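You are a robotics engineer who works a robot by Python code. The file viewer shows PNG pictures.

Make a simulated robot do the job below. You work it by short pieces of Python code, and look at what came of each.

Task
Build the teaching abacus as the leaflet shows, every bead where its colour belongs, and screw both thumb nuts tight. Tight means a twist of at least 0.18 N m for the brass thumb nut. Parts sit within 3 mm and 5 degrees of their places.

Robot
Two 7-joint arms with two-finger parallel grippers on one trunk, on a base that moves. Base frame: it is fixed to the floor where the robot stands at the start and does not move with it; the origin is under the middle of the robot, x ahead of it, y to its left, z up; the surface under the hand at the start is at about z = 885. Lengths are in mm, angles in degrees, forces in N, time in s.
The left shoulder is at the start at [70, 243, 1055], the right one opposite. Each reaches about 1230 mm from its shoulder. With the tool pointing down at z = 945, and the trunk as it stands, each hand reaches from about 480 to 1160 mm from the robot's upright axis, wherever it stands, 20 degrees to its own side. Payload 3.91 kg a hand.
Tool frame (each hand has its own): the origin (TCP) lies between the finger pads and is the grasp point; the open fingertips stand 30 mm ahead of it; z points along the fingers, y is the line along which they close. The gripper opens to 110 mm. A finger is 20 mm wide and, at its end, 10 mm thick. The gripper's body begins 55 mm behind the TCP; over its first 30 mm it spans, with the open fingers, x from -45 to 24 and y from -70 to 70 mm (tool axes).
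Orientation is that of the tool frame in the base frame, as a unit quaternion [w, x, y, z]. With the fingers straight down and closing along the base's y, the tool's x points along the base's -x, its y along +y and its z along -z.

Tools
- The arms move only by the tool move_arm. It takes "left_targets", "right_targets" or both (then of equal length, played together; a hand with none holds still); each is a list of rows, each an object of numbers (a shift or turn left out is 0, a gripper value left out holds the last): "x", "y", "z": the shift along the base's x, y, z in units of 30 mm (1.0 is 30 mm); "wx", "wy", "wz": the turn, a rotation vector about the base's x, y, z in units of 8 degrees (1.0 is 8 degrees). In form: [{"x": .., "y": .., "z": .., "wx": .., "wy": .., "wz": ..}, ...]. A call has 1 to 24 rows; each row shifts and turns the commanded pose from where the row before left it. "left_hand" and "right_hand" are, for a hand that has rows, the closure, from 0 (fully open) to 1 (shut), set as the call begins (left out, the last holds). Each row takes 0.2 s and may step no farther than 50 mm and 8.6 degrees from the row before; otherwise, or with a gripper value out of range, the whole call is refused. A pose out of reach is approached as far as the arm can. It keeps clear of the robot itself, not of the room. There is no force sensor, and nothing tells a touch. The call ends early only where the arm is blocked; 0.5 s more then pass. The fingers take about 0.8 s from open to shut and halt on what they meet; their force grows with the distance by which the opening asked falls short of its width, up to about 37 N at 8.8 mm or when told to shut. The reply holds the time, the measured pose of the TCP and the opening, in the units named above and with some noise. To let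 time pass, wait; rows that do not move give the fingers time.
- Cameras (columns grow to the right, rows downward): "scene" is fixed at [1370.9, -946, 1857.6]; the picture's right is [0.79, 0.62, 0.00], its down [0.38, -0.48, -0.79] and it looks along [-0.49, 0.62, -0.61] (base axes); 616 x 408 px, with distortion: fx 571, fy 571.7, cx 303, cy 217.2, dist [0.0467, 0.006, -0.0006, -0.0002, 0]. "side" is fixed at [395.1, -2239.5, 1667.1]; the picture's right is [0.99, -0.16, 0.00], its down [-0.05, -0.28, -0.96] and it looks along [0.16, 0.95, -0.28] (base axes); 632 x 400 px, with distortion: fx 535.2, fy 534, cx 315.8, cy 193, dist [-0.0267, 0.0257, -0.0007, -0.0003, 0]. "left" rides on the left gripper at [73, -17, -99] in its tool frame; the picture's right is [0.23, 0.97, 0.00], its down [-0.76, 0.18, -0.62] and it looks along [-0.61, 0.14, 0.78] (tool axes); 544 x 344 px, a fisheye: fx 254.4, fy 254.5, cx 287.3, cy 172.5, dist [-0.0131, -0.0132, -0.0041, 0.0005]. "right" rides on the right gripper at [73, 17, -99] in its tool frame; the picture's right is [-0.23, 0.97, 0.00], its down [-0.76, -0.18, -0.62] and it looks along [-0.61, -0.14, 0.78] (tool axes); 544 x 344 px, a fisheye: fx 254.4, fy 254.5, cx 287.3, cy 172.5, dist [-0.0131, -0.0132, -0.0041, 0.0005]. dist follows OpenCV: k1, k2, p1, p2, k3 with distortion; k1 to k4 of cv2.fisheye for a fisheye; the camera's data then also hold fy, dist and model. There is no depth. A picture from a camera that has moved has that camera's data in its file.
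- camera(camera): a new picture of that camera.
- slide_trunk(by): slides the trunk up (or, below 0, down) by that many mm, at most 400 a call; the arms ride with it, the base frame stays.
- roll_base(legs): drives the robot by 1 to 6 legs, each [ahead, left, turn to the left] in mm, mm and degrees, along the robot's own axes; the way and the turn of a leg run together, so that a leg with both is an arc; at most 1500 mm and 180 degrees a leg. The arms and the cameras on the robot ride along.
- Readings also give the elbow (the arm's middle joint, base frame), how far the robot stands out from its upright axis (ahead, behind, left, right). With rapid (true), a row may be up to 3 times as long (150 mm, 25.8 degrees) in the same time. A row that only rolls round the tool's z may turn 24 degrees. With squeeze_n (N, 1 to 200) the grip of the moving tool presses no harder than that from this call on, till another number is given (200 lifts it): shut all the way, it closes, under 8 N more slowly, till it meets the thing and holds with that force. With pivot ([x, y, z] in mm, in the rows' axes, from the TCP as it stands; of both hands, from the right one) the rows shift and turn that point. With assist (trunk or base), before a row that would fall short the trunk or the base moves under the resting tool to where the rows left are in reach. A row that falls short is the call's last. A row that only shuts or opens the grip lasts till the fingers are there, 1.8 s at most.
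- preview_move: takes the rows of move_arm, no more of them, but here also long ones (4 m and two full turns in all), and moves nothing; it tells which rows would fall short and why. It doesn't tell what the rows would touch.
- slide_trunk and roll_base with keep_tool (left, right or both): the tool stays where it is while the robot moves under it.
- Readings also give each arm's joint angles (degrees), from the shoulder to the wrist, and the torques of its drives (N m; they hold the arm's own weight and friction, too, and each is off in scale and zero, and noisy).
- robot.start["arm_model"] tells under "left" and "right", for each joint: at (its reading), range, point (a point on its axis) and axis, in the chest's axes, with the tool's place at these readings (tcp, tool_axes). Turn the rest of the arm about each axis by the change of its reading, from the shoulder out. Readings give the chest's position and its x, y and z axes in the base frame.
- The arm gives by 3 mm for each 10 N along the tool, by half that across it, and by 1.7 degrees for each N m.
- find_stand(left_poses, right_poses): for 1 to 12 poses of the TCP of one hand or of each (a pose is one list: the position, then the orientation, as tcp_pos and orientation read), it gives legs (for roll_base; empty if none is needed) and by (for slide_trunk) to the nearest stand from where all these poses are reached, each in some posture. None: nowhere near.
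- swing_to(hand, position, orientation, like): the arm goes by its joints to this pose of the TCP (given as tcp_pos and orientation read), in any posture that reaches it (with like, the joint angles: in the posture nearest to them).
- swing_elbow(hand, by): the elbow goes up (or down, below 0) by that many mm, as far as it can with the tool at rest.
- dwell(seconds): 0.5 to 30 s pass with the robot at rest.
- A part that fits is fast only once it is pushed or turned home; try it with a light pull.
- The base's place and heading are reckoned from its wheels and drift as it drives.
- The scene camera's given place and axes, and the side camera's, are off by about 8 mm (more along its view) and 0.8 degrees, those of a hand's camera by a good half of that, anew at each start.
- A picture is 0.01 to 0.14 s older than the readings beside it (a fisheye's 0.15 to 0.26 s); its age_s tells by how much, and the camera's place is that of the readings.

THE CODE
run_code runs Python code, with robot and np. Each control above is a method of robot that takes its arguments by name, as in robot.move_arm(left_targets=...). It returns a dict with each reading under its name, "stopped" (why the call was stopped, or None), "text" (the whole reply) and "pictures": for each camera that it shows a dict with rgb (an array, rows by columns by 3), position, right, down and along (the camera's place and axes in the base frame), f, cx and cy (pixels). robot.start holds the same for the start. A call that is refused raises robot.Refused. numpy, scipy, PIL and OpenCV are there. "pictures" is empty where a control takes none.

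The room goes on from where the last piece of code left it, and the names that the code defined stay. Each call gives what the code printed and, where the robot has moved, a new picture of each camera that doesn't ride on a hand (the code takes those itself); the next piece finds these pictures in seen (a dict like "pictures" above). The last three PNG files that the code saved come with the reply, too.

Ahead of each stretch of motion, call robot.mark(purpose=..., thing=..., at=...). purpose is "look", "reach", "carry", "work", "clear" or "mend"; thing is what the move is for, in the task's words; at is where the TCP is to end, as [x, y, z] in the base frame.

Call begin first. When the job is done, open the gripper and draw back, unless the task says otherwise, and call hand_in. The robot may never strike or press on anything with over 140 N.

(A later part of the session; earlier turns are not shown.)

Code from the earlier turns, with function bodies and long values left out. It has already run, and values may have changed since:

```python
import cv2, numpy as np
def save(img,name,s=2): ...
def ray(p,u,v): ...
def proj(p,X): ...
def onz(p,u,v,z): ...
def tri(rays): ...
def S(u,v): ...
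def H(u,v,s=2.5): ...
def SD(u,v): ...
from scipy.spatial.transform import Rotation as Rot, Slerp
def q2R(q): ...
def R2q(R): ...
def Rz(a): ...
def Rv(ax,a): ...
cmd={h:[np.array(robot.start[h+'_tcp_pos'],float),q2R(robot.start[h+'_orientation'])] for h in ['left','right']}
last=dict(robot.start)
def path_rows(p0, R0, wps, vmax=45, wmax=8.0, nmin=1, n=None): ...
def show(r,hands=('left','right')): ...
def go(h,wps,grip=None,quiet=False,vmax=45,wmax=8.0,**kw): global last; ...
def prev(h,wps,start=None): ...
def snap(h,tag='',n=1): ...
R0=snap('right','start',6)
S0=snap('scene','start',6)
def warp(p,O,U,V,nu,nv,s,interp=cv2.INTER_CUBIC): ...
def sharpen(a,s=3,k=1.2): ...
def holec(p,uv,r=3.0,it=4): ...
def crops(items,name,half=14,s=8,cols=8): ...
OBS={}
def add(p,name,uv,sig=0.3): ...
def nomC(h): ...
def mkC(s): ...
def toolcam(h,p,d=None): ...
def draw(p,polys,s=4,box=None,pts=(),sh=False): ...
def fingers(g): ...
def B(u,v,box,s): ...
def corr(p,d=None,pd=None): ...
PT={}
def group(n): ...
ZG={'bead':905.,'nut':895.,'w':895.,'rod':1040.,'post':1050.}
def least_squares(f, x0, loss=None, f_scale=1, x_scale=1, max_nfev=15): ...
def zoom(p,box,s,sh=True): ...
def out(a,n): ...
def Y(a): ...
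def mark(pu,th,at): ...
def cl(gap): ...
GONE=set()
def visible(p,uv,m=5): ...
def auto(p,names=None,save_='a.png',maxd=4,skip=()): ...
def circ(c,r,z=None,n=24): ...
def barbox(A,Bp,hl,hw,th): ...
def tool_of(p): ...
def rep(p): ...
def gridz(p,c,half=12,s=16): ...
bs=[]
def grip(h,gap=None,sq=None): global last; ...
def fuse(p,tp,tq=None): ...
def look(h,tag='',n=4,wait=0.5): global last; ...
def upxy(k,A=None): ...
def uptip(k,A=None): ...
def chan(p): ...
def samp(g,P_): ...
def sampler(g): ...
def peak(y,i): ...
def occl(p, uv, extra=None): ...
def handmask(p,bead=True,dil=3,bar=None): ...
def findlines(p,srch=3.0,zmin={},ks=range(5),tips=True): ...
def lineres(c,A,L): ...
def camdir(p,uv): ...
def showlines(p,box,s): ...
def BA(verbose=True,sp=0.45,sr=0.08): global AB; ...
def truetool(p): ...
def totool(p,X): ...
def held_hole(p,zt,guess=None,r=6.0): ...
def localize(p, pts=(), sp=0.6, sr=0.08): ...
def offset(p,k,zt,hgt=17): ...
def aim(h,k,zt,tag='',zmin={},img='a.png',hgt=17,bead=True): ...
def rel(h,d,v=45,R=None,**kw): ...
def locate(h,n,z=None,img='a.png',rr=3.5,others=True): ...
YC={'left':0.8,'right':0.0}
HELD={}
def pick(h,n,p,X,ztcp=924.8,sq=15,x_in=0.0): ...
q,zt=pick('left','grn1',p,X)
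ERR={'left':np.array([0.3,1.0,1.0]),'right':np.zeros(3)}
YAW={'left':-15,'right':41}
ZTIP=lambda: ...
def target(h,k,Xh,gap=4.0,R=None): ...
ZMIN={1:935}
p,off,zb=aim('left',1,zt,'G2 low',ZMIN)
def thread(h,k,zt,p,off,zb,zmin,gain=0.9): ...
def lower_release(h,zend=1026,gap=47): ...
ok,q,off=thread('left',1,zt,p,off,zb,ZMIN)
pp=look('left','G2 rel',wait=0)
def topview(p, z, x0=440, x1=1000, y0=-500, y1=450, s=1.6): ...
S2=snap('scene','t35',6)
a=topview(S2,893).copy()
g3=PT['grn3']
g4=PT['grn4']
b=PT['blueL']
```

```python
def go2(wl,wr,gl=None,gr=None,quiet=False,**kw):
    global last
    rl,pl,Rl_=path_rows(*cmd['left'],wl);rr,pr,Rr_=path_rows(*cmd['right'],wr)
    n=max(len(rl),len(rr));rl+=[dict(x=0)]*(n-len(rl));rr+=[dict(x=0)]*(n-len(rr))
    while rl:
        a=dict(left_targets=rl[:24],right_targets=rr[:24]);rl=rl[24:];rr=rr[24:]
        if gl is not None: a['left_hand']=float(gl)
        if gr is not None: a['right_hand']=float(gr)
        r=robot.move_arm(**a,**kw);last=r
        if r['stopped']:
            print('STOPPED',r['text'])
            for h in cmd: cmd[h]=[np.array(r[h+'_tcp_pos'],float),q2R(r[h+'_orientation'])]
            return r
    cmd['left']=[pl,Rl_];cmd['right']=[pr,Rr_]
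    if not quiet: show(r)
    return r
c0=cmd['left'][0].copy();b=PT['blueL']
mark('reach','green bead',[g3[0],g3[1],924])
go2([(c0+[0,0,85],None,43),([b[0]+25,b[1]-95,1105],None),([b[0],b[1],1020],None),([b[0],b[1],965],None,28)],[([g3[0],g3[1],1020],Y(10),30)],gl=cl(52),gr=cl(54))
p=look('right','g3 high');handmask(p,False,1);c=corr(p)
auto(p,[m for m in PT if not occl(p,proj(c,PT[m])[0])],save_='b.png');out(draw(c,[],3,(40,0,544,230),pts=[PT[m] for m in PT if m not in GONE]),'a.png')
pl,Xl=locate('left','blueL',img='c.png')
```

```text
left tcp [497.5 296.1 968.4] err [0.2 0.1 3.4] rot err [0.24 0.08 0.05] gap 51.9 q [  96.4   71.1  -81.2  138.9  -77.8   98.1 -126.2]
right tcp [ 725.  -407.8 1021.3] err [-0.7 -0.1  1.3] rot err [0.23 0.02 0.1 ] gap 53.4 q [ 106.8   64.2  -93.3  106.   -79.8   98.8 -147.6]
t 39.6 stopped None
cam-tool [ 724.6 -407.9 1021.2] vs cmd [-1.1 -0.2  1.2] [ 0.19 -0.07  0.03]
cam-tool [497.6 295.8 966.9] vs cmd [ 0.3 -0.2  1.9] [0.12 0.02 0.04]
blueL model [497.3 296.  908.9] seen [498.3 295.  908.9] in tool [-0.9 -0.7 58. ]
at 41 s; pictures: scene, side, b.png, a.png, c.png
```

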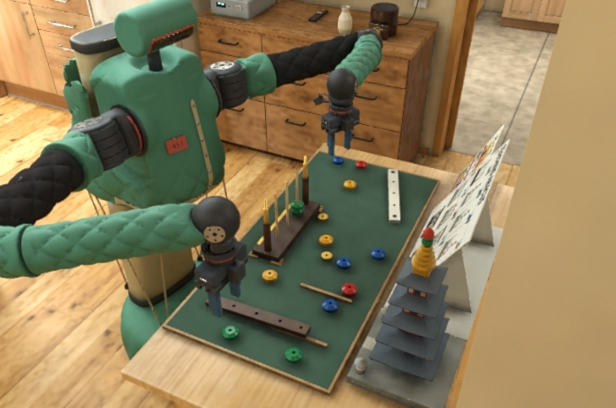

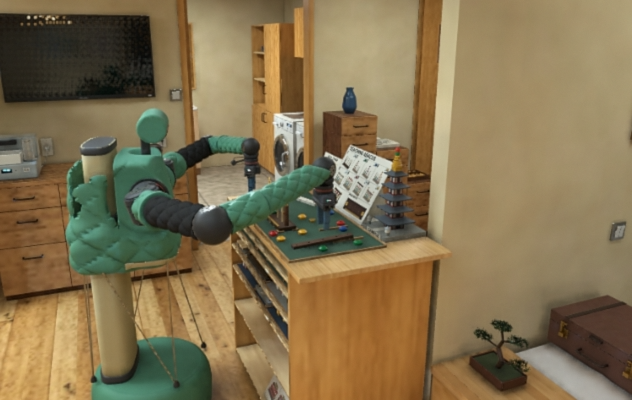

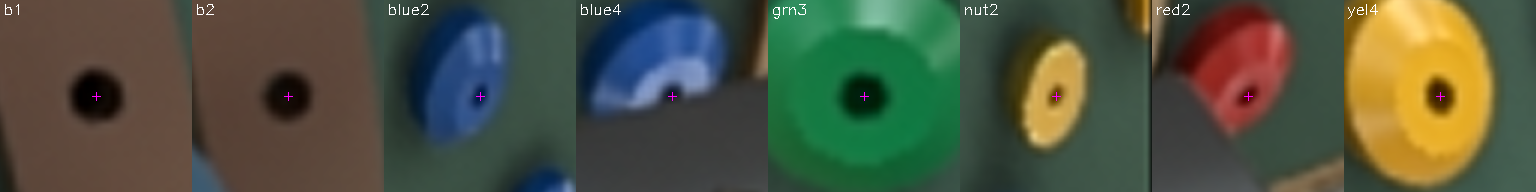

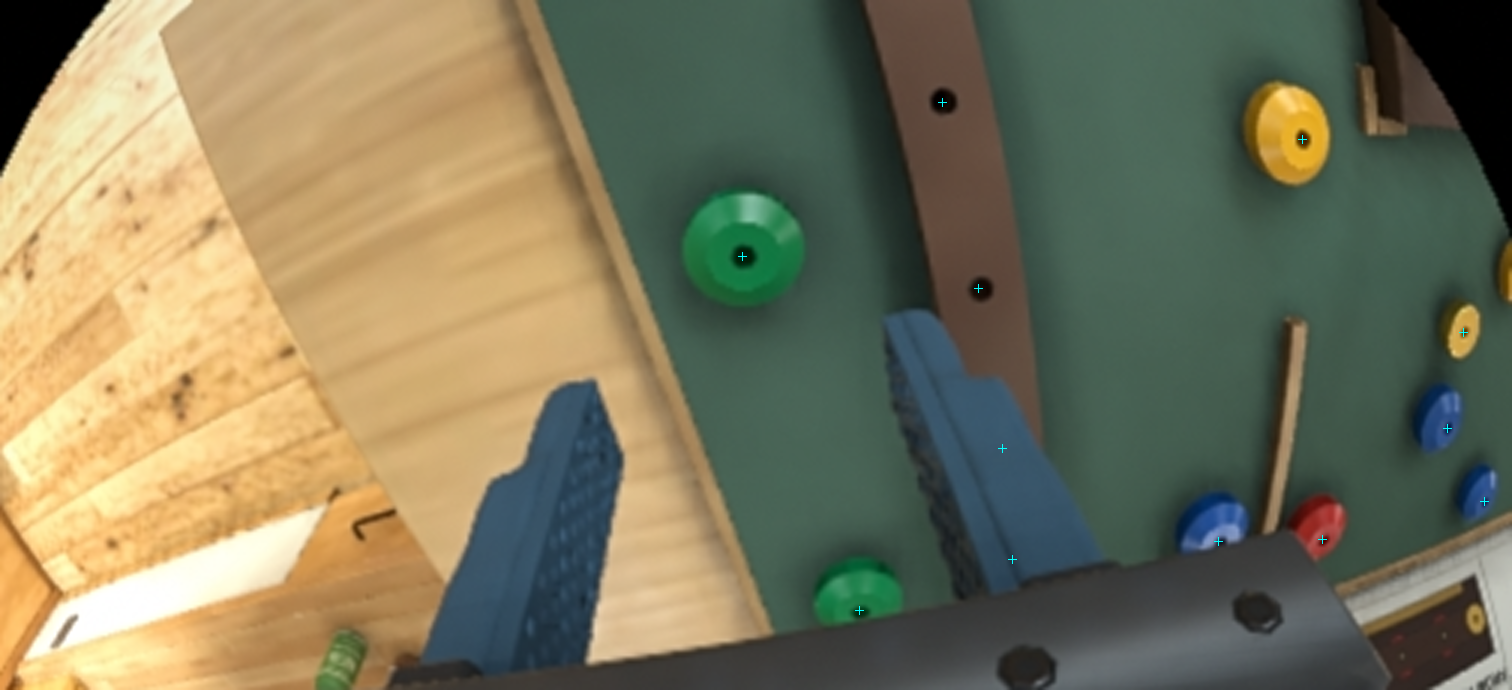

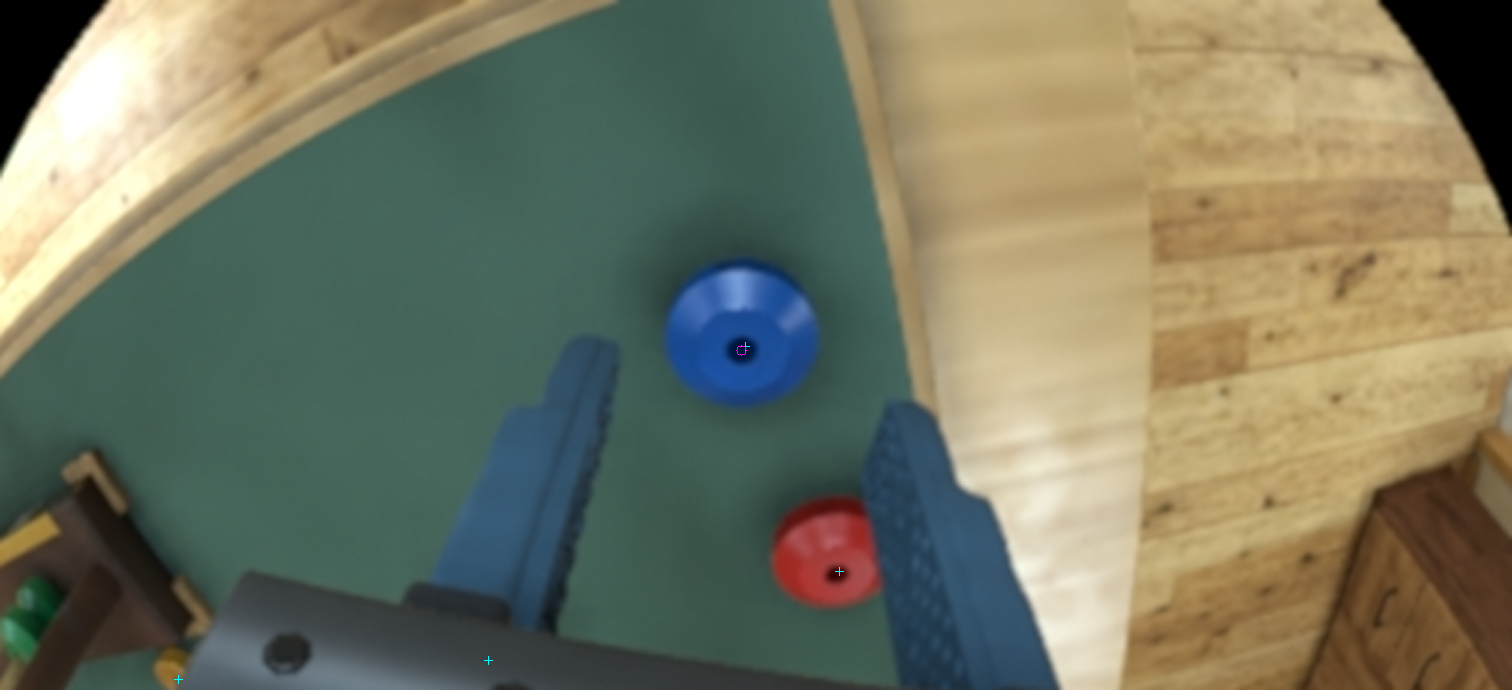

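```python
for n in('blue4','red2'): OBS.pop((p['id'],n),None)
_hm=handmask
def handmask(p,bead=True,dil=3):
    _hm(p,bead,0);m=p['mask'];m2=m.copy();m2[188:]=0
    # fingers below row 188
    h=p['cam'];tc=toolcam(h,p);g=p['gap']/2+0.7
    for s in(1,-1): cv2.fillConvexPoly(m2,cv2.convexHull(proj(tc,np.array([(x,s*(g+y),z) for x in(-10.5,10.5) for y,z in((0,4),(14,4),(0,-45),(19,-45))],float)).round().astype(np.int32)),255)
    poly=[(121,188),(235,209),(345,226),(452,238),(475,300),(480,344),(60,344),(92,238)] if h=='left' else [(471,175),(380,188),(290,207),(140,229),(100,280),(90,344),(510,344),(505,225)]
    cv2.fillPoly(m2,[np.array(poly,np.int32)],255);m2[235:]=255
    p['mask']=cv2.dilate(m2,np.ones((2*dil+1,2*dil+1),np.uint8))
def visible(p,uv,m=5):
    u,v=uv
    return (m<u<544-m and m<v<230) and np.hypot(u-287.3,v-172.5)<262
_auto=auto
def auto(p,names=None,save_='a.png',maxd=4,skip=()):
    c=corr(p);ns=[]
    for n in (names if names is not None else PT):
        uv=proj(c,PT[n])[0]
        if not any(occl(p,uv+d) for d in([0,0],[4,0],[-4,0],[0,4],[0,-4])): ns.append(n)
    return _auto(p,ns,save_,maxd,skip) if ns else []
BA(3)
X=onz(corr(p),*OBS[(p['id'],'grn3')][0],ZG['bead']);print(X,totool(p,X))
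q,zt=pick('right','grn3',p,X)
out(zoom(q,(190,90,390,200),4),'b.png');out(draw(corr(q),[],3,(40,0,544,230),pts=[PT[m] for m in PT if m not in GONE]),'a.png')
```

```text
left [-0.2  -0.21  0.94  0.1  -0.12  0.06] sd [0.27 0.26 0.53 0.05 0.05 0.05]
right [-2.24  2.67  5.02  0.1   0.55  0.24] sd [0.39 0.45 0.53 0.15 0.11 0.08]
{'bead': (909.3, 0.5), 'nut': (902.9, 0.7), 'w': (903.2, 0.7)} AB [ 591.81  -58.55   13.16   57.96  107.98 1046.95 1062.61] [0.38 0.31 0.07 0.16 0.28 0.65 0.65]
19 in {'ln': 0.17, 'tip': 0.19} [-0.3   0.16  0.3   0.    0.1  -0.02]
22 g3 high {'pt': 0.05} [-0.02 -0.   -0.06 -0.01  0.01 -0.01]
23 blueL hover {'pt': 0.02} [-0.04  0.1  -0.02  0.01  0.    0.  ]
[ 725.44311974 -407.29204135  909.31598657] [ -0.77512006   0.10527735 111.76042075]
right tcp [ 726.2 -408.3  925.8] err [-0.3 -0.9  1.6] rot err [ 0.    0.   -0.02] gap 33.8 q [ 101.5   65.3  -96.8  108.2  -84.6   91.7 -147.2]
t 43.8 stopped None
cam-tool [ 725.9 -407.8  924.6] vs cmd [-0.6 -0.4  0.4] [ 0.   -0.02 -0.08]
loc [-0.3   0.55  0.11  0.03  0.02  0.01] sd [0.23 0.25 0.35] n 0 0 2 rms 0.22
bead top in tool z 15.4 (array([-0.51034023, -0.42332392, 15.40066604]), array([288.46978377, 144.48191746]))
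at 44 s; pictures: scene, side, b.png, a.png
```

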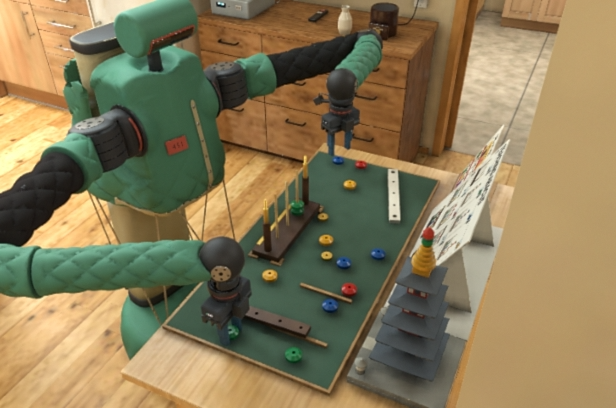

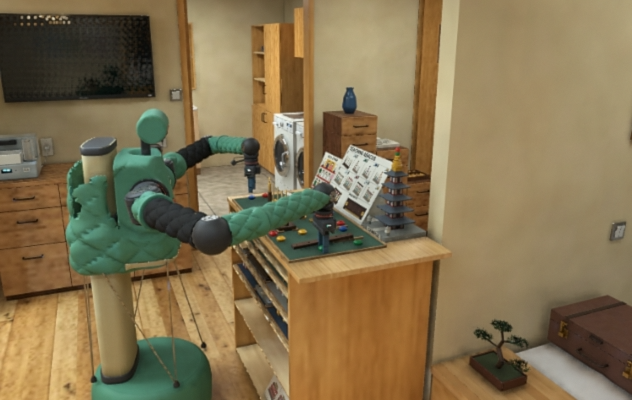

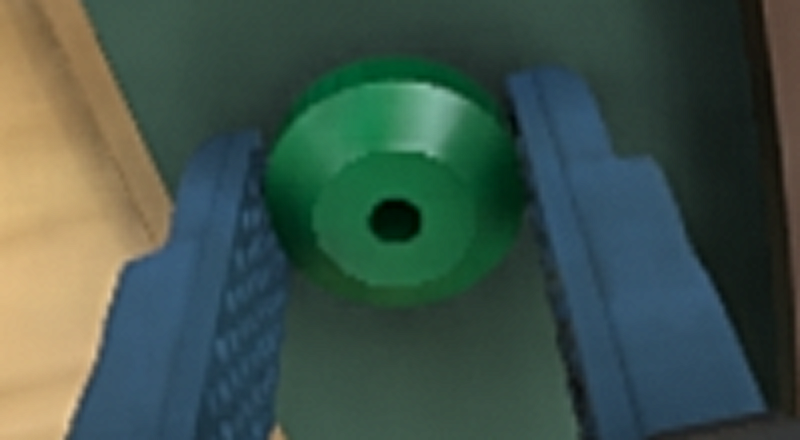

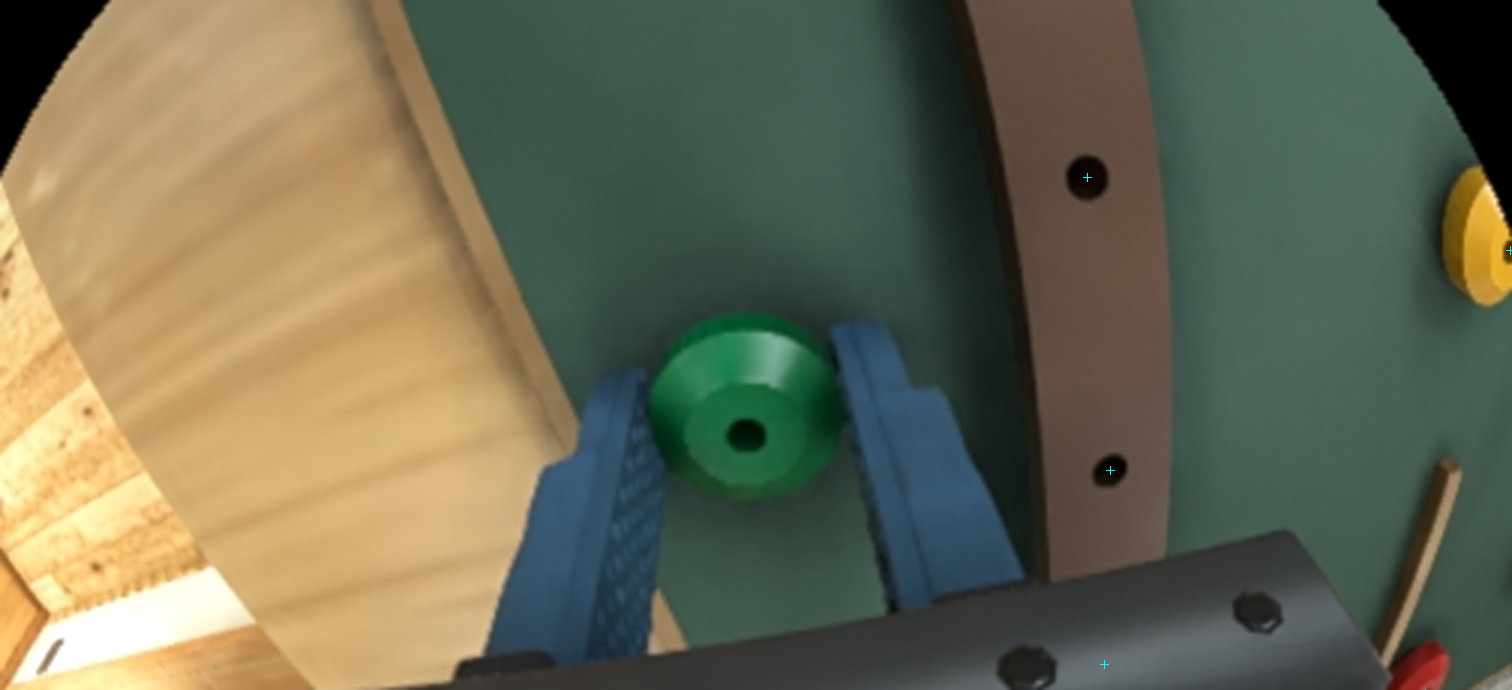

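```python
YC['right']=-0.4;ERR['right']=np.array([-0.3,-1.0,1.2]);ERR['left']=np.array([-0.3,1.5,1.3])
Xh,_=held_hole(q,zt);T=target('right',1,Xh,5);c0=cmd['right'][0].copy()
wp=[(c0+[0,0,42],None),([c0[0]-36,c0[1]+100,1116],Y(20)),([T[0],T[1],1118],Y(41)),(T,None,16)]
r=prev('right',wp+[([T[0],T[1],1025],None)])
if 'every row' in r['text']:
    mark('carry','green bead',[T[0],T[1],1026]);go('right',wp)
    ZMIN={1:955}
    p,off,zb=aim('right',1,zt,'G3 low',ZMIN)
```

```text
every row is in reach
right tcp [ 578.6   -0.7 1085.8] err [ 0.3  0.4 -0.4] rot err [-0.07 -0.15 -0.14] gap 33.8 q [ 111.5   32.1  -86.5  118.5  -67.5   94.1 -133.1]
t 47.9 stopped None
cam-tool [ 577.7   -0.4 1086.1] vs cmd [-0.6  0.7 -0.1] [-0.09 -0.2  -0.1 ]
loc [ 0.39 -0.29 -0.16 -0.02  0.01  0.08] sd [0.25 0.23 0.29] n 40 3 0 rms 0.79
loc [ 0.39 -0.28 -0.15 -0.02  0.01  0.08] sd [0.25 0.23 0.29] n 40 3 0 rms 0.85
hole in tool [-0.59 -0.48 15.4 ] need shift [-0.24 -1.44] bead bottom z 1053.5 true-cmd [-0.25  0.49 -0.25]
at 48 s; pictures: scene, side, a.png
```

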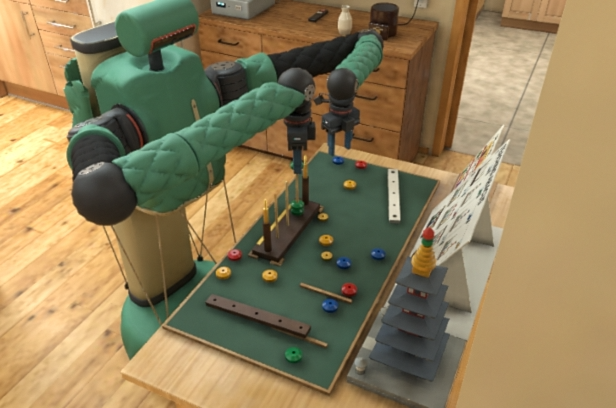

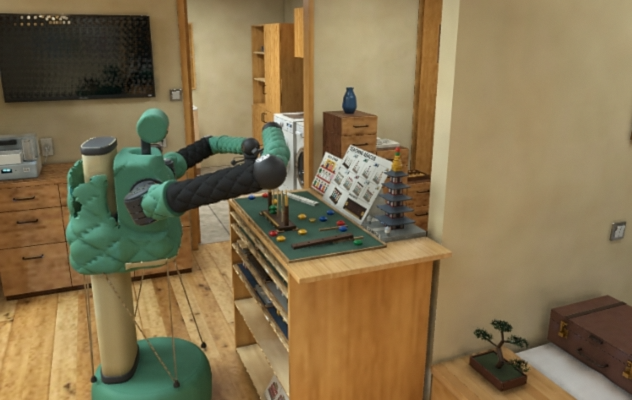

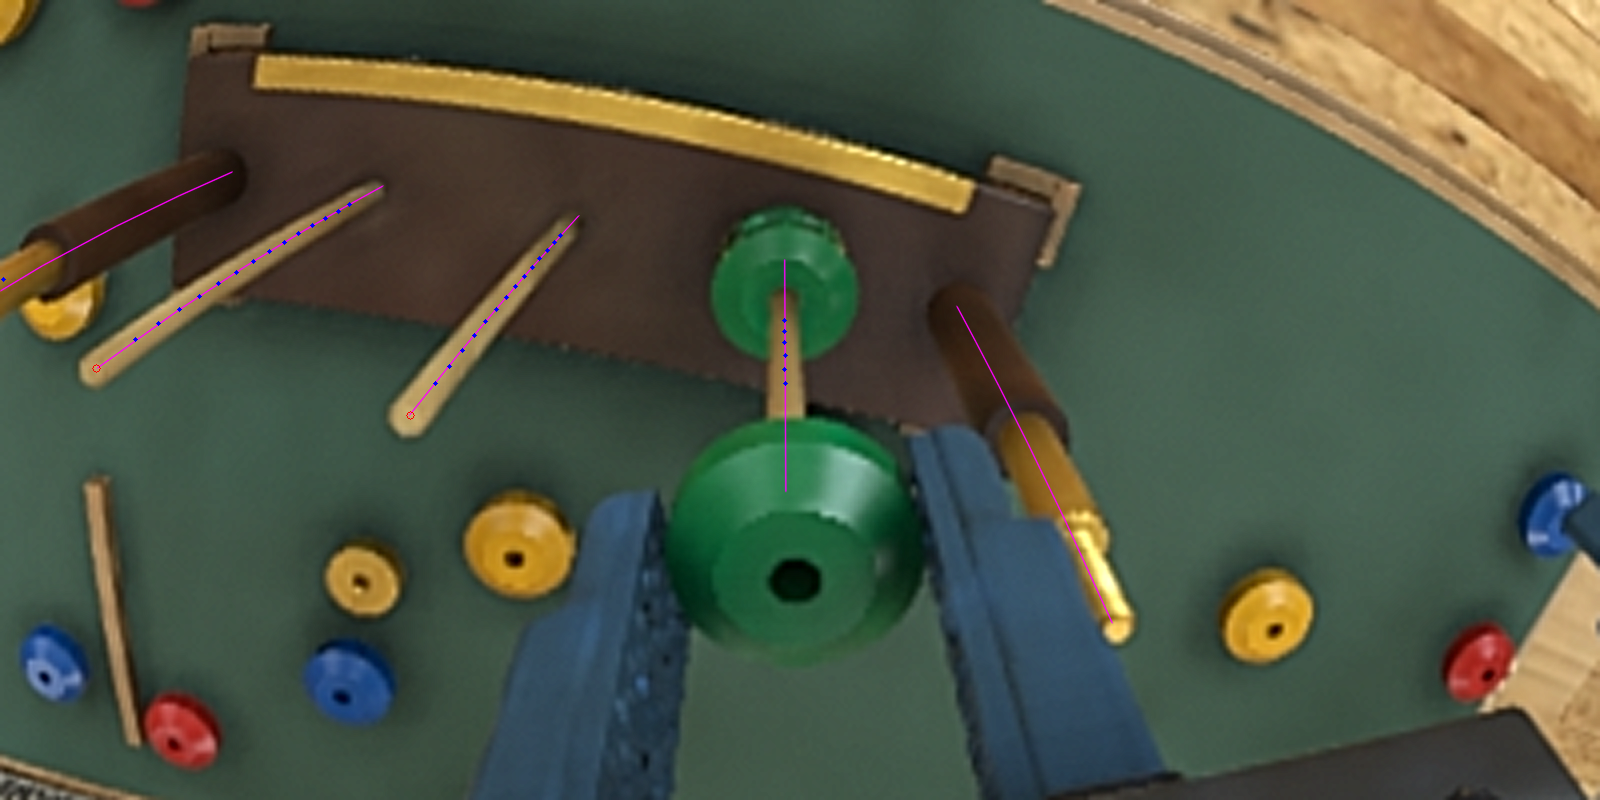

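```python
auto(p,save_='a.png',skip=('blueL',));BA(3)
zt=truetool(q)[0][2]-ZG['bead'];print(zt)
off,zb=offset(p,1,zt)
```

```text
left [-0.15 -0.24  0.72  0.1  -0.12  0.05] sd [0.24 0.24 0.45 0.05 0.05 0.05]
right [-2.63  2.99  5.1   0.2   0.68  0.22] sd [0.27 0.29 0.45 0.08 0.07 0.06]
{'bead': (909.4, 0.5), 'nut': (903.1, 0.6), 'w': (903.4, 0.6)} AB [ 591.64  -58.45   13.17   57.94  107.95 1047.15 1062.77] [0.32 0.25 0.06 0.14 0.25 0.55 0.54]
23 blueL hover {'pt': 0.02} [-0.07  0.1  -0.04  0.01  0.01  0.  ]
24 grn3 closed {'pt': 0.03} [-0.29  0.38  0.07  0.03  0.02  0.02]
25 G3 low {'pt': 0.62, 'ln': 0.31, 'tip': 0.1} [ 0.23 -0.23 -0.07  0.    0.05  0.05]
  big 25 yel4 [-2.7  0.9]
15.263579302667154
hole in tool [-0.57 -0.61 15.26] need shift [-0.27 -1.32] bead bottom z 1053.7 true-cmd [-0.45  0.54 -0.19]
at 48 s; pictures: a.png
```

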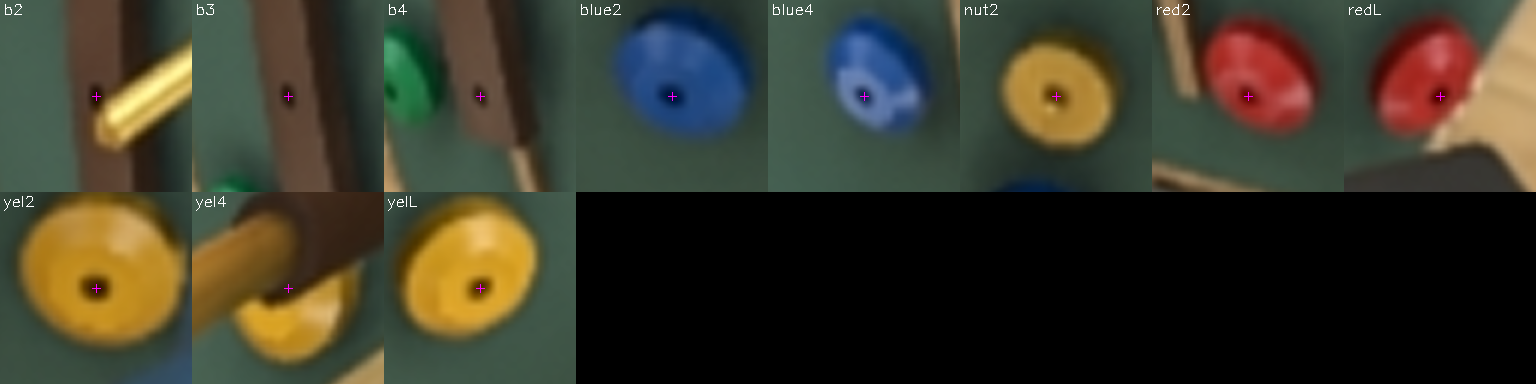

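```python
OBS.pop((p['id'],'yel4'));YC['right']=-0.6
def thread(h,k,zt,p,off,zb,zmin,gain=0.9):
    Xh0,_=held_hole(p,zt);t0,_=truetool(p);c0=cmd[h][0]+[off[0]*gain,off[1]*gain,0];dz=zb-(ZTIP()-9)
    go(h,[(c0+[0,0,-1.0],None,5),(c0+[0,0,-dz],None,3.3)],quiet=True)
    q,off,zb2=aim(h,k,zt,'in',zmin,img=None);Xh1,_=held_hole(q,zt);t1,_=truetool(q)
    lag=dz-(t0[2]-t1[2]);mv=np.linalg.norm(Xh1-Xh0);ok=lag<2.2 and mv<1.2
    print('lag',round(lag,2),'moved in fingers',round(mv,2),'OK' if ok else 'NOT OK')
    out(zoom(q,(200,60,380,200),4),'b.png');return ok,q,off
ok,q,off=thread('right',1,zt,p,off,zb,ZMIN)
if ok:
    lower_release('right');pp=look('right','G3 rel',wait=0);out(zoom(pp,(150,20,430,190),4),'a.png')
```

```text
cam-tool [ 577.2   -2.2 1074.1] vs cmd [-0.8  0.1  0.5] [-0.   -0.21 -0.1 ]
loc [ 0.22 -0.05  0.23 -0.05 -0.03  0.05] sd [0.24 0.22 0.29] n 38 3 0 rms 0.83
loc [ 0.21 -0.05  0.23 -0.05 -0.03  0.05] sd [0.24 0.22 0.29] n 38 3 0 rms 0.85
hole in tool [-0.71 -0.62 15.26] need shift [-0.08  0.27] bead bottom z 1042.1 true-cmd [-0.55  0.04  0.73]
lag 0.92 moved in fingers 0.14 OK
right tcp [ 576.5   -1.1 1027.6] err [-1.5  1.2  1.6] rot err [-0.17 -0.19 -0.14] gap 47.4 q [ 108.2   32.6  -89.7  121.3  -72.3   90.6 -132. ]
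t 52.8 stopped None
cam-tool [ 576.6   -1.4 1027.4] vs cmd [-1.4  0.9  1.4] [-0.14 -0.22 -0.14]
at 53 s; pictures: scene, side, b.png, a.png
```

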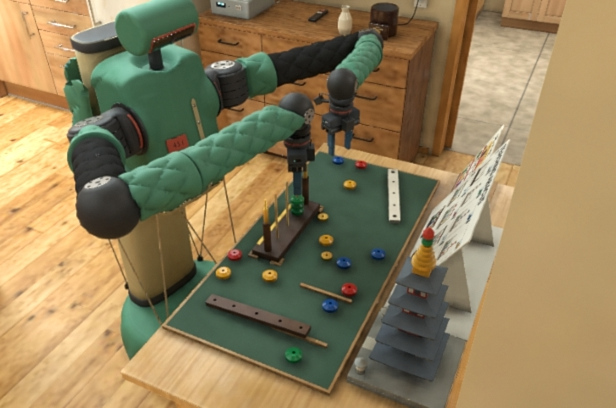

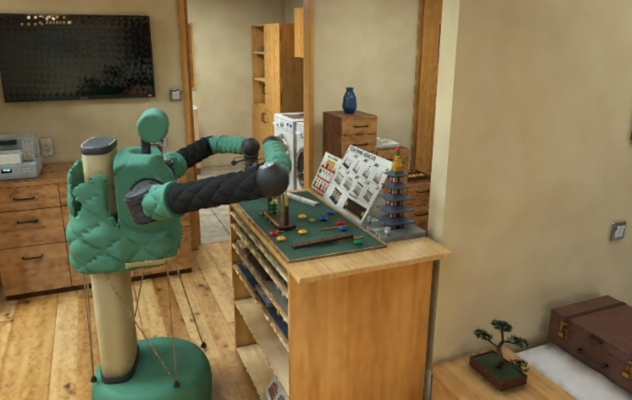

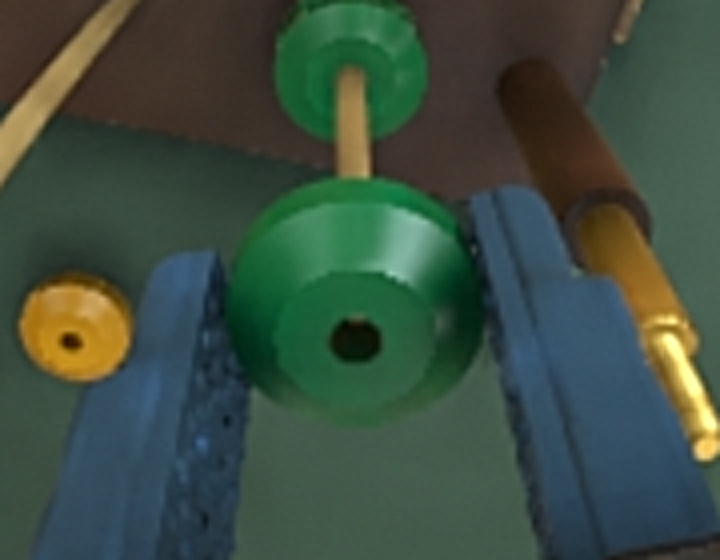

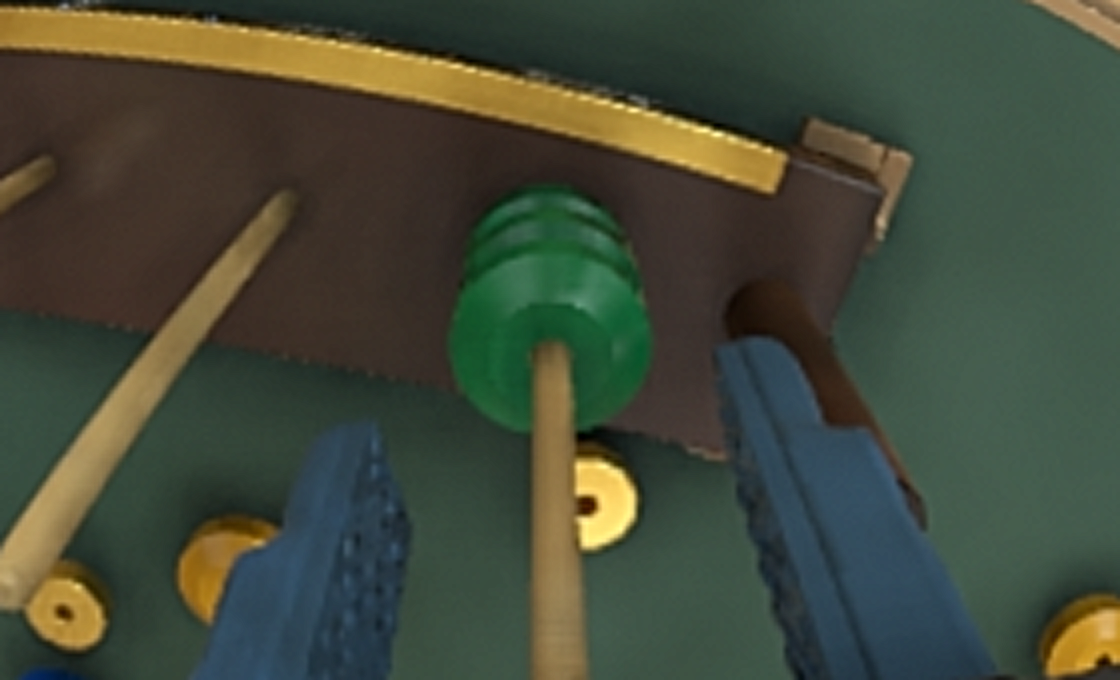

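```python
def leave_to(h,n,yaw,zh=960,f=0.55,gap=52,thing=None):
    b=PT[n];c0=cmd[h][0].copy();mid=c0+(b-c0)*f;mid[2]=1108
    Rm=Slerp([0,1],Rot.concatenate([cmd[h][1],Y(yaw)]))([f])[0]
    return [(np.array([c0[0],c0[1],1110]),None,43),(mid,Rm),(np.array([b[0],b[1],zh+50]),Y(yaw)),(np.array([b[0],b[1],zh]),None,26)]
g4=PT['grn4'];mark('reach','green bead',[g4[0],g4[1],924])
go('right',leave_to('right','grn4',10),grip=cl(52))
p,X=locate('right','grn4')
q,zt=pick('right','grn4',p,X);out(zoom(q,(190,90,390,200),4),'b.png')
```

```text
right tcp [ 869.3 -367.   963.1] err [-0.   1.6  3.1] rot err [ 0.02 -0.23  0.1 ] gap 52.1 q [ 102.    50.3  -96.4   87.   -82.8   92.7 -153.7]
t 57.2 stopped None
cam-tool [ 869.  -367.4  961.1] vs cmd [-0.4  1.2  1.1] [ 0.04 -0.16  0.19]
grn4 model [ 869.3 -368.6  909.4] seen [ 869.3 -368.3  909.4] in tool [-0.  -1.  51.7]
right tcp [ 869.4 -368.3  924.8] err [-0.   0.7  0.6] rot err [0.   0.   0.21] gap 33.5 q [  99.6   50.6  -96.8   87.5  -84.2   90.6 -153.6]
t 60.3 stopped None
cam-tool [ 869.  -368.4  924.7] vs cmd [-0.5  0.6  0.5] [-0.06  0.    0.19]
loc [ 0.15 -0.43 -0.09 -0.01 -0.01 -0.03] sd [0.24 0.26 0.36] n 0 0 2 rms 0.28
bead top in tool z 15.21 (array([-0.57671721, -0.50761511, 15.20768644]), array([288.57488531, 144.63265087]))
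at 60 s; pictures: scene, side, a.png, b.png
```

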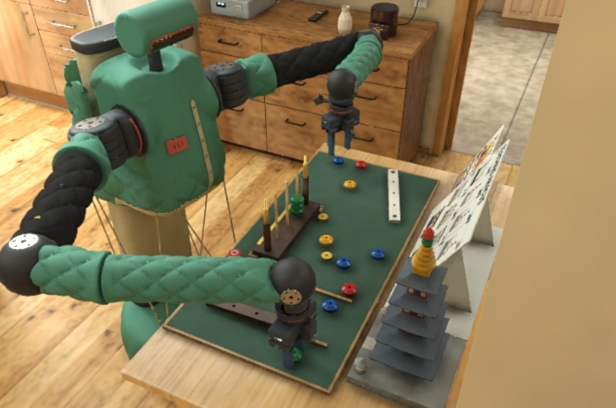

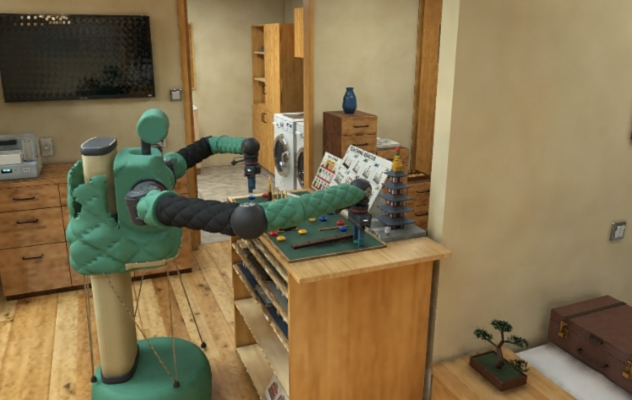

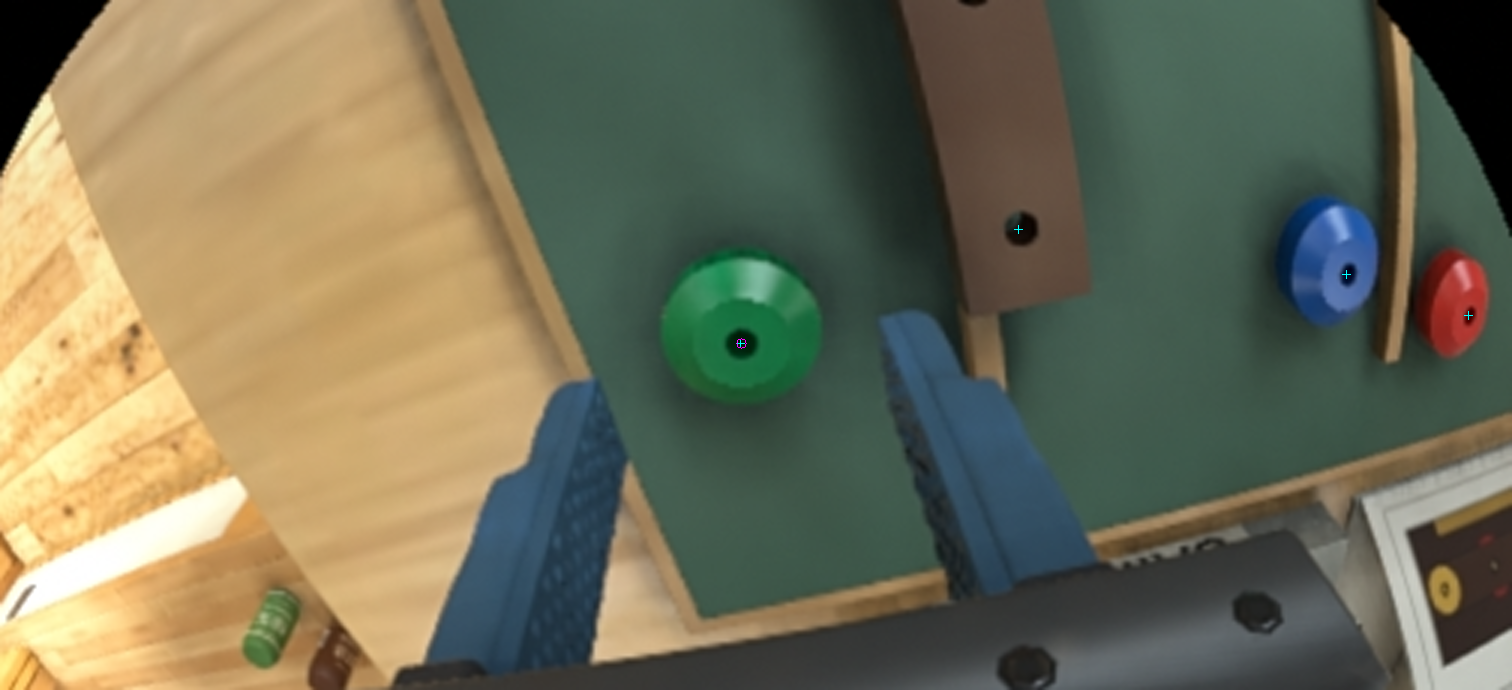

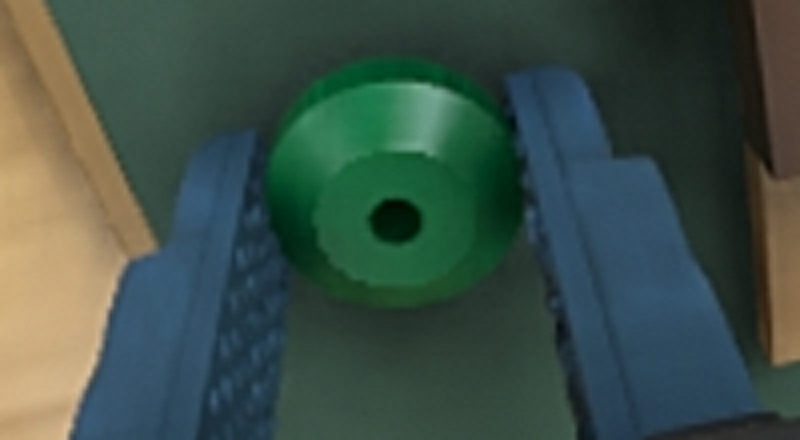

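```python
ERR['right']=np.array([-0.5,0.4,0.2])
def carry_wp(h,k,q,zt,f=0.45,gap=4.5):
    Xh,_=held_hole(q,zt);T=target(h,k,Xh,gap);c0=cmd[h][0].copy();mid=c0+(T-c0)*f;mid[2]=1114
    Rm=Slerp([0,1],Rot.concatenate([cmd[h][1],Y(YAW[h])]))([f])[0]
    return [(c0+[0,0,42],None),(mid,Rm),(np.array([T[0],T[1],1116]),Y(YAW[h])),(T,None,16)],T
def place(h,k,zt,zmin,tag='',maxoff=2.6,zend=1026):
    p,off,zb=aim(h,k,zt,tag+' low',zmin)
    if np.linalg.norm(off)>maxoff: print('offset too large');return False,p,off,zb
    ok,q,off=thread(h,k,zt,p,off,zb,zmin)
    if ok:
        lower_release(h,zend);pp=look(h,tag+' rel',wait=0);out(zoom(pp,(130,10,450,190),3),'c.png')
    return ok,q,off,zb
wp,T=carry_wp('right',1,q,zt);mark('carry','green bead',[T[0],T[1],1026]);go('right',wp)
ZMIN={1:972};res=place('right',1,zt,ZMIN,'G4')
```

```text
right tcp [ 577.1   -3.2 1087.3] err [-1.1 -0.8  0.6] rot err [-0.21 -0.08 -0.14] gap 33.4 q [ 111.7   32.3  -86.8  118.6  -67.3   94.1 -133.3]
t 64.4 stopped None
cam-tool [ 577.4   -2.7 1087.2] vs cmd [-0.8 -0.3  0.6] [-0.21 -0.13 -0.13]
loc [ 0.23 -0.17 -0.67 -0.01  0.01  0.04] sd [0.25 0.23 0.3 ] n 37 3 0 rms 0.97
loc [ 0.24 -0.14 -0.63 -0.01  0.01  0.02] sd [0.24 0.23 0.3 ] n 37 3 0 rms 0.24
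hole in tool [-0.68 -0.51 15.21] need shift [-0.08  0.81] bead bottom z 1054.4 true-cmd [-0.56 -0.38 -0.07]
cam-tool [ 577.2   -1.2 1074.8] vs cmd [-1.   0.5  1.4] [-0.17 -0.15 -0.14]
loc [ 0.08 -0.66 -1.13 -0.04  0.04  0.05] sd [0.25 0.22 0.29] n 36 3 0 rms 0.38
loc [ 0.09 -0.67 -1.11 -0.04  0.04  0.04] sd [0.25 0.22 0.29] n 36 3 0 rms 0.35
hole in tool [-0.72 -0.52 15.21] need shift [ 0.36 -0.16] bead bottom z 1041.4 true-cmd [-0.96 -0.15  0.18]
lag 0.26 moved in fingers 0.03 OK
right tcp [ 577.5   -2.3 1026.3] err [-0.6 -0.6  0.3] rot err [-0.25  0.03 -0.14] gap 47.3 q [ 108.1   32.5  -89.4  121.2  -72.    91.1 -132. ]
t 69.2 stopped None
cam-tool [ 577.6   -2.1 1027.1] vs cmd [-0.5 -0.5  1.1] [-0.27 -0.03 -0.13]
at 69 s; pictures: scene, side, a.png, b.png, c.png
```

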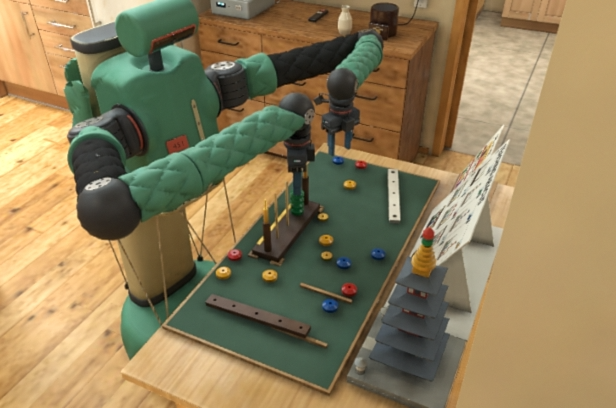

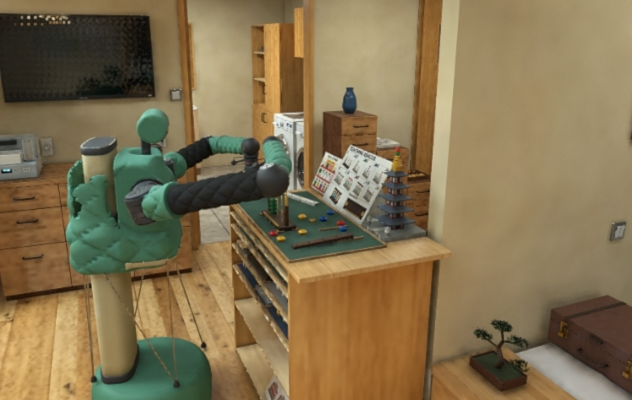

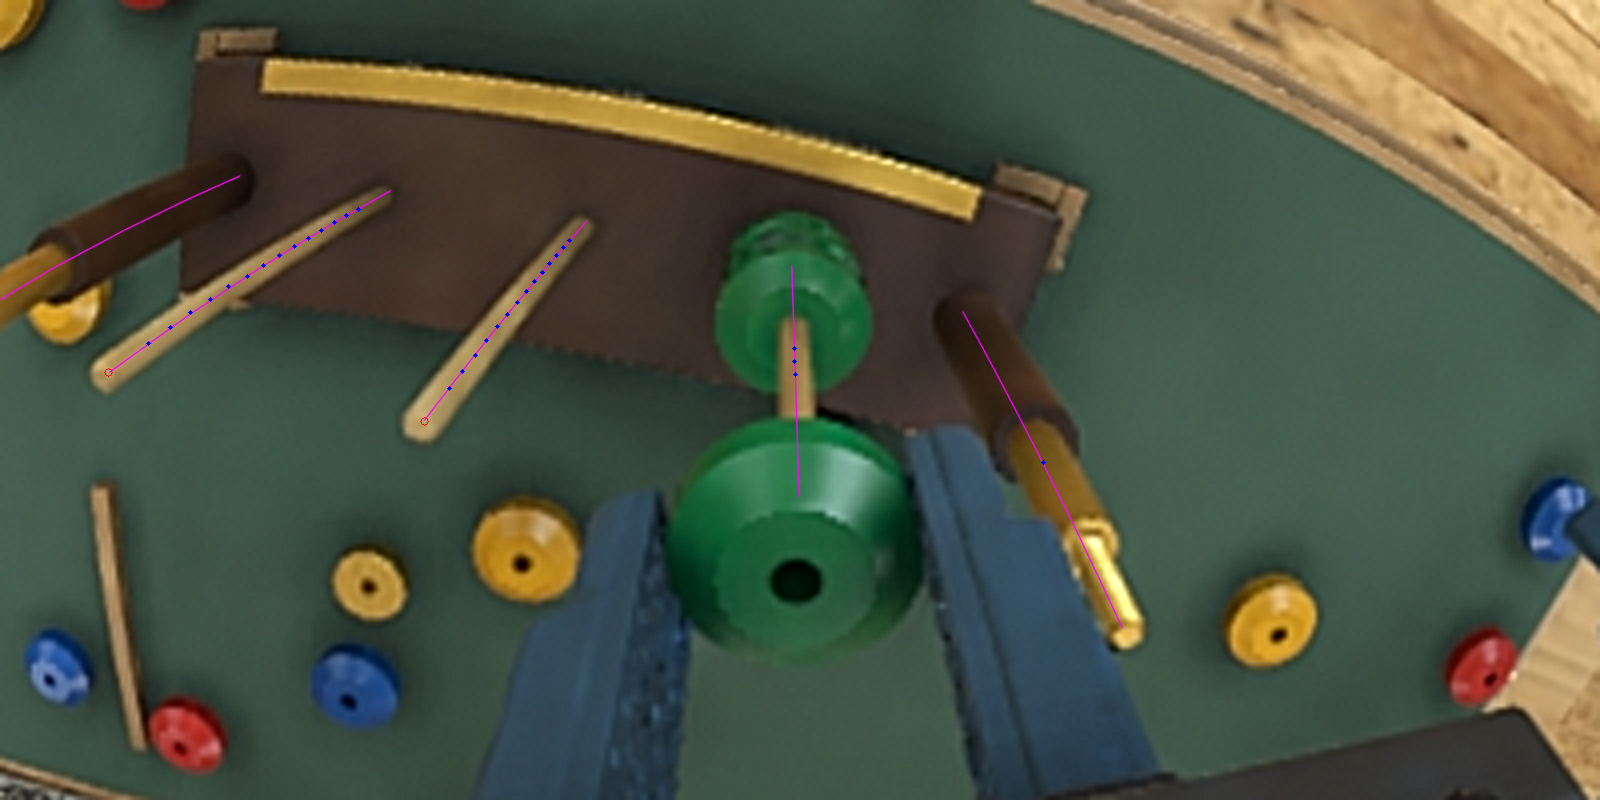

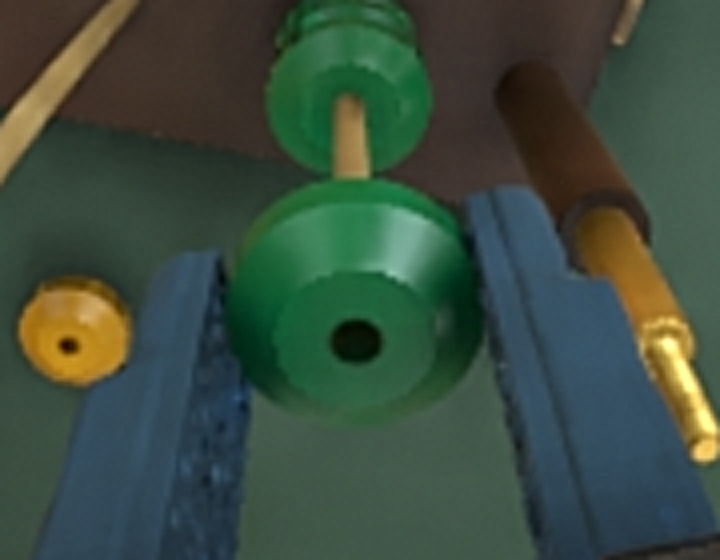

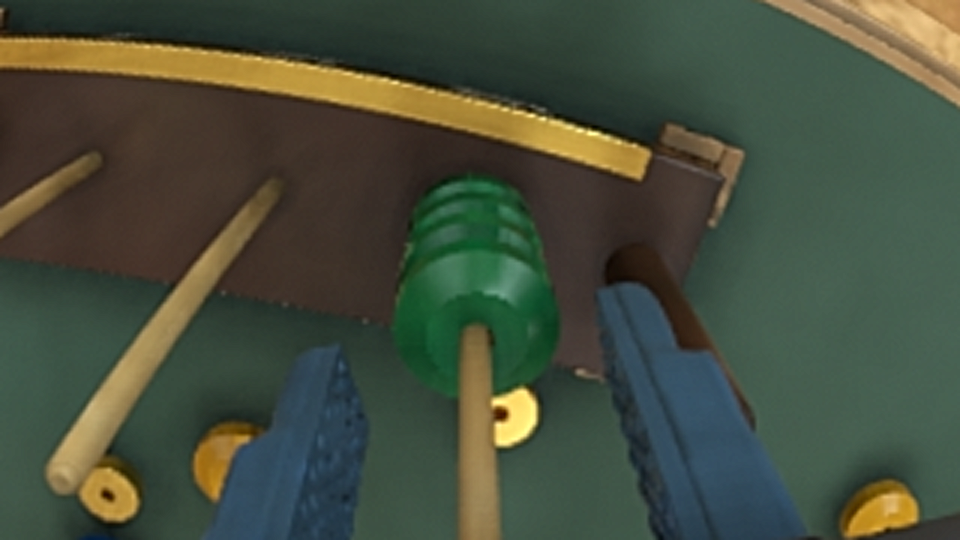

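```python
print('pagoda roof corner',tri([ray(corr(R0),*H(875,410)),ray(corr(S0),*S(910,868))]),tri([ray(corr(R0),*H(893,457)),ray(corr(S0),*S(930,805))]))
wr=leave_to('right','blue4',-50,zh=965)
prev('right',wr+[([PT['blue4'][0],PT['blue4'][1],924],None)])
# left: pick point from its hover picture
Xl=onz(corr(pl),*OBS[(pl['id'],'blueL')][0],ZG['bead']);t,R=truetool(pl);d=totool(pl,Xl);sh=R.apply([d[0],d[1]-YC['left'],0]);c=cmd['left'][0]+[sh[0],sh[1],0];c[2]=924.2
mark('reach','blue bead',c)
go2([(c+[0,0,8],None,12),(c,None,5)],wr,gr=cl(50))
def close_on(h,n,X,sq=15):
    grip(h,None,sq)
    q=look(h,n+' closed',wait=0);handmask(q,True,1);GONE.add(n);auto(q,save_=None);localize(q,sp=0.5)
    t,R=truetool(q);zt=t[2]-X[2];HELD[h]=zt
    print('bead top in tool z',round(zt,2),held_hole(q,zt));return q,zt
q,zt=close_on('left','blueL',Xl);out(zoom(q,(190,90,390,200),4),'b.png')
pr,Xr=locate('right','blue4')
```

```text
pagoda roof corner (array([1008.58508583, -300.67148843,  933.94046537]), [0.7958020572159562, 0.7958020572160116]) (array([1013.60832901, -296.96263001,  986.21612632]), [2.3877929131492315, 2.3877929131491373])
every row is in reach
left tcp [496.8 295.3 925.8] err [-0.6  0.9  1.6] rot err [0.13 0.1  0.05] gap 51.9 q [  92.6   71.5  -83.2  140.1  -82.8   95.3 -126. ]
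right tcp [ 843.7 -210.   964.3] err [-1.7  1.1 -0.7] rot err [0.  0.  0.2] gap 50.3 q [ 106.7   41.1 -102.6   92.7  -77.8   87.6  -80.3]
t 73.8 stopped None
left tcp [497.3 295.8 924.7] err [-0.1  1.4  0.5] rot err [ 0.11 -0.01  0.05] gap 33.4 q [  92.5   71.6  -83.1  140.2  -82.9   95.3 -126. ]
t 75.6 stopped None
cam-tool [497.1 295.2 924.6] vs cmd [-0.3  0.8  0.4] [ 0.13 -0.07  0.05]
loc [0. 0. 0. 0. 0. 0.] sd [0.5 0.5 0.5] n 0 0 0 rms None
bead top in tool z 15.16 (array([-1.03196308,  0.6125356 , 15.16091786]), array([288.78450078, 151.8640135 ]))
cam-tool [ 844.  -210.1  964.6] vs cmd [-1.4  1.  -0.4] [ 0.05 -0.01  0.21]
blue4 model [ 845.4 -211.1  909.5] seen [ 843.8 -212.   909.5] in tool [-1.4 -1.4 55.1]
at 76 s; pictures: scene, side, b.png, a.png
```

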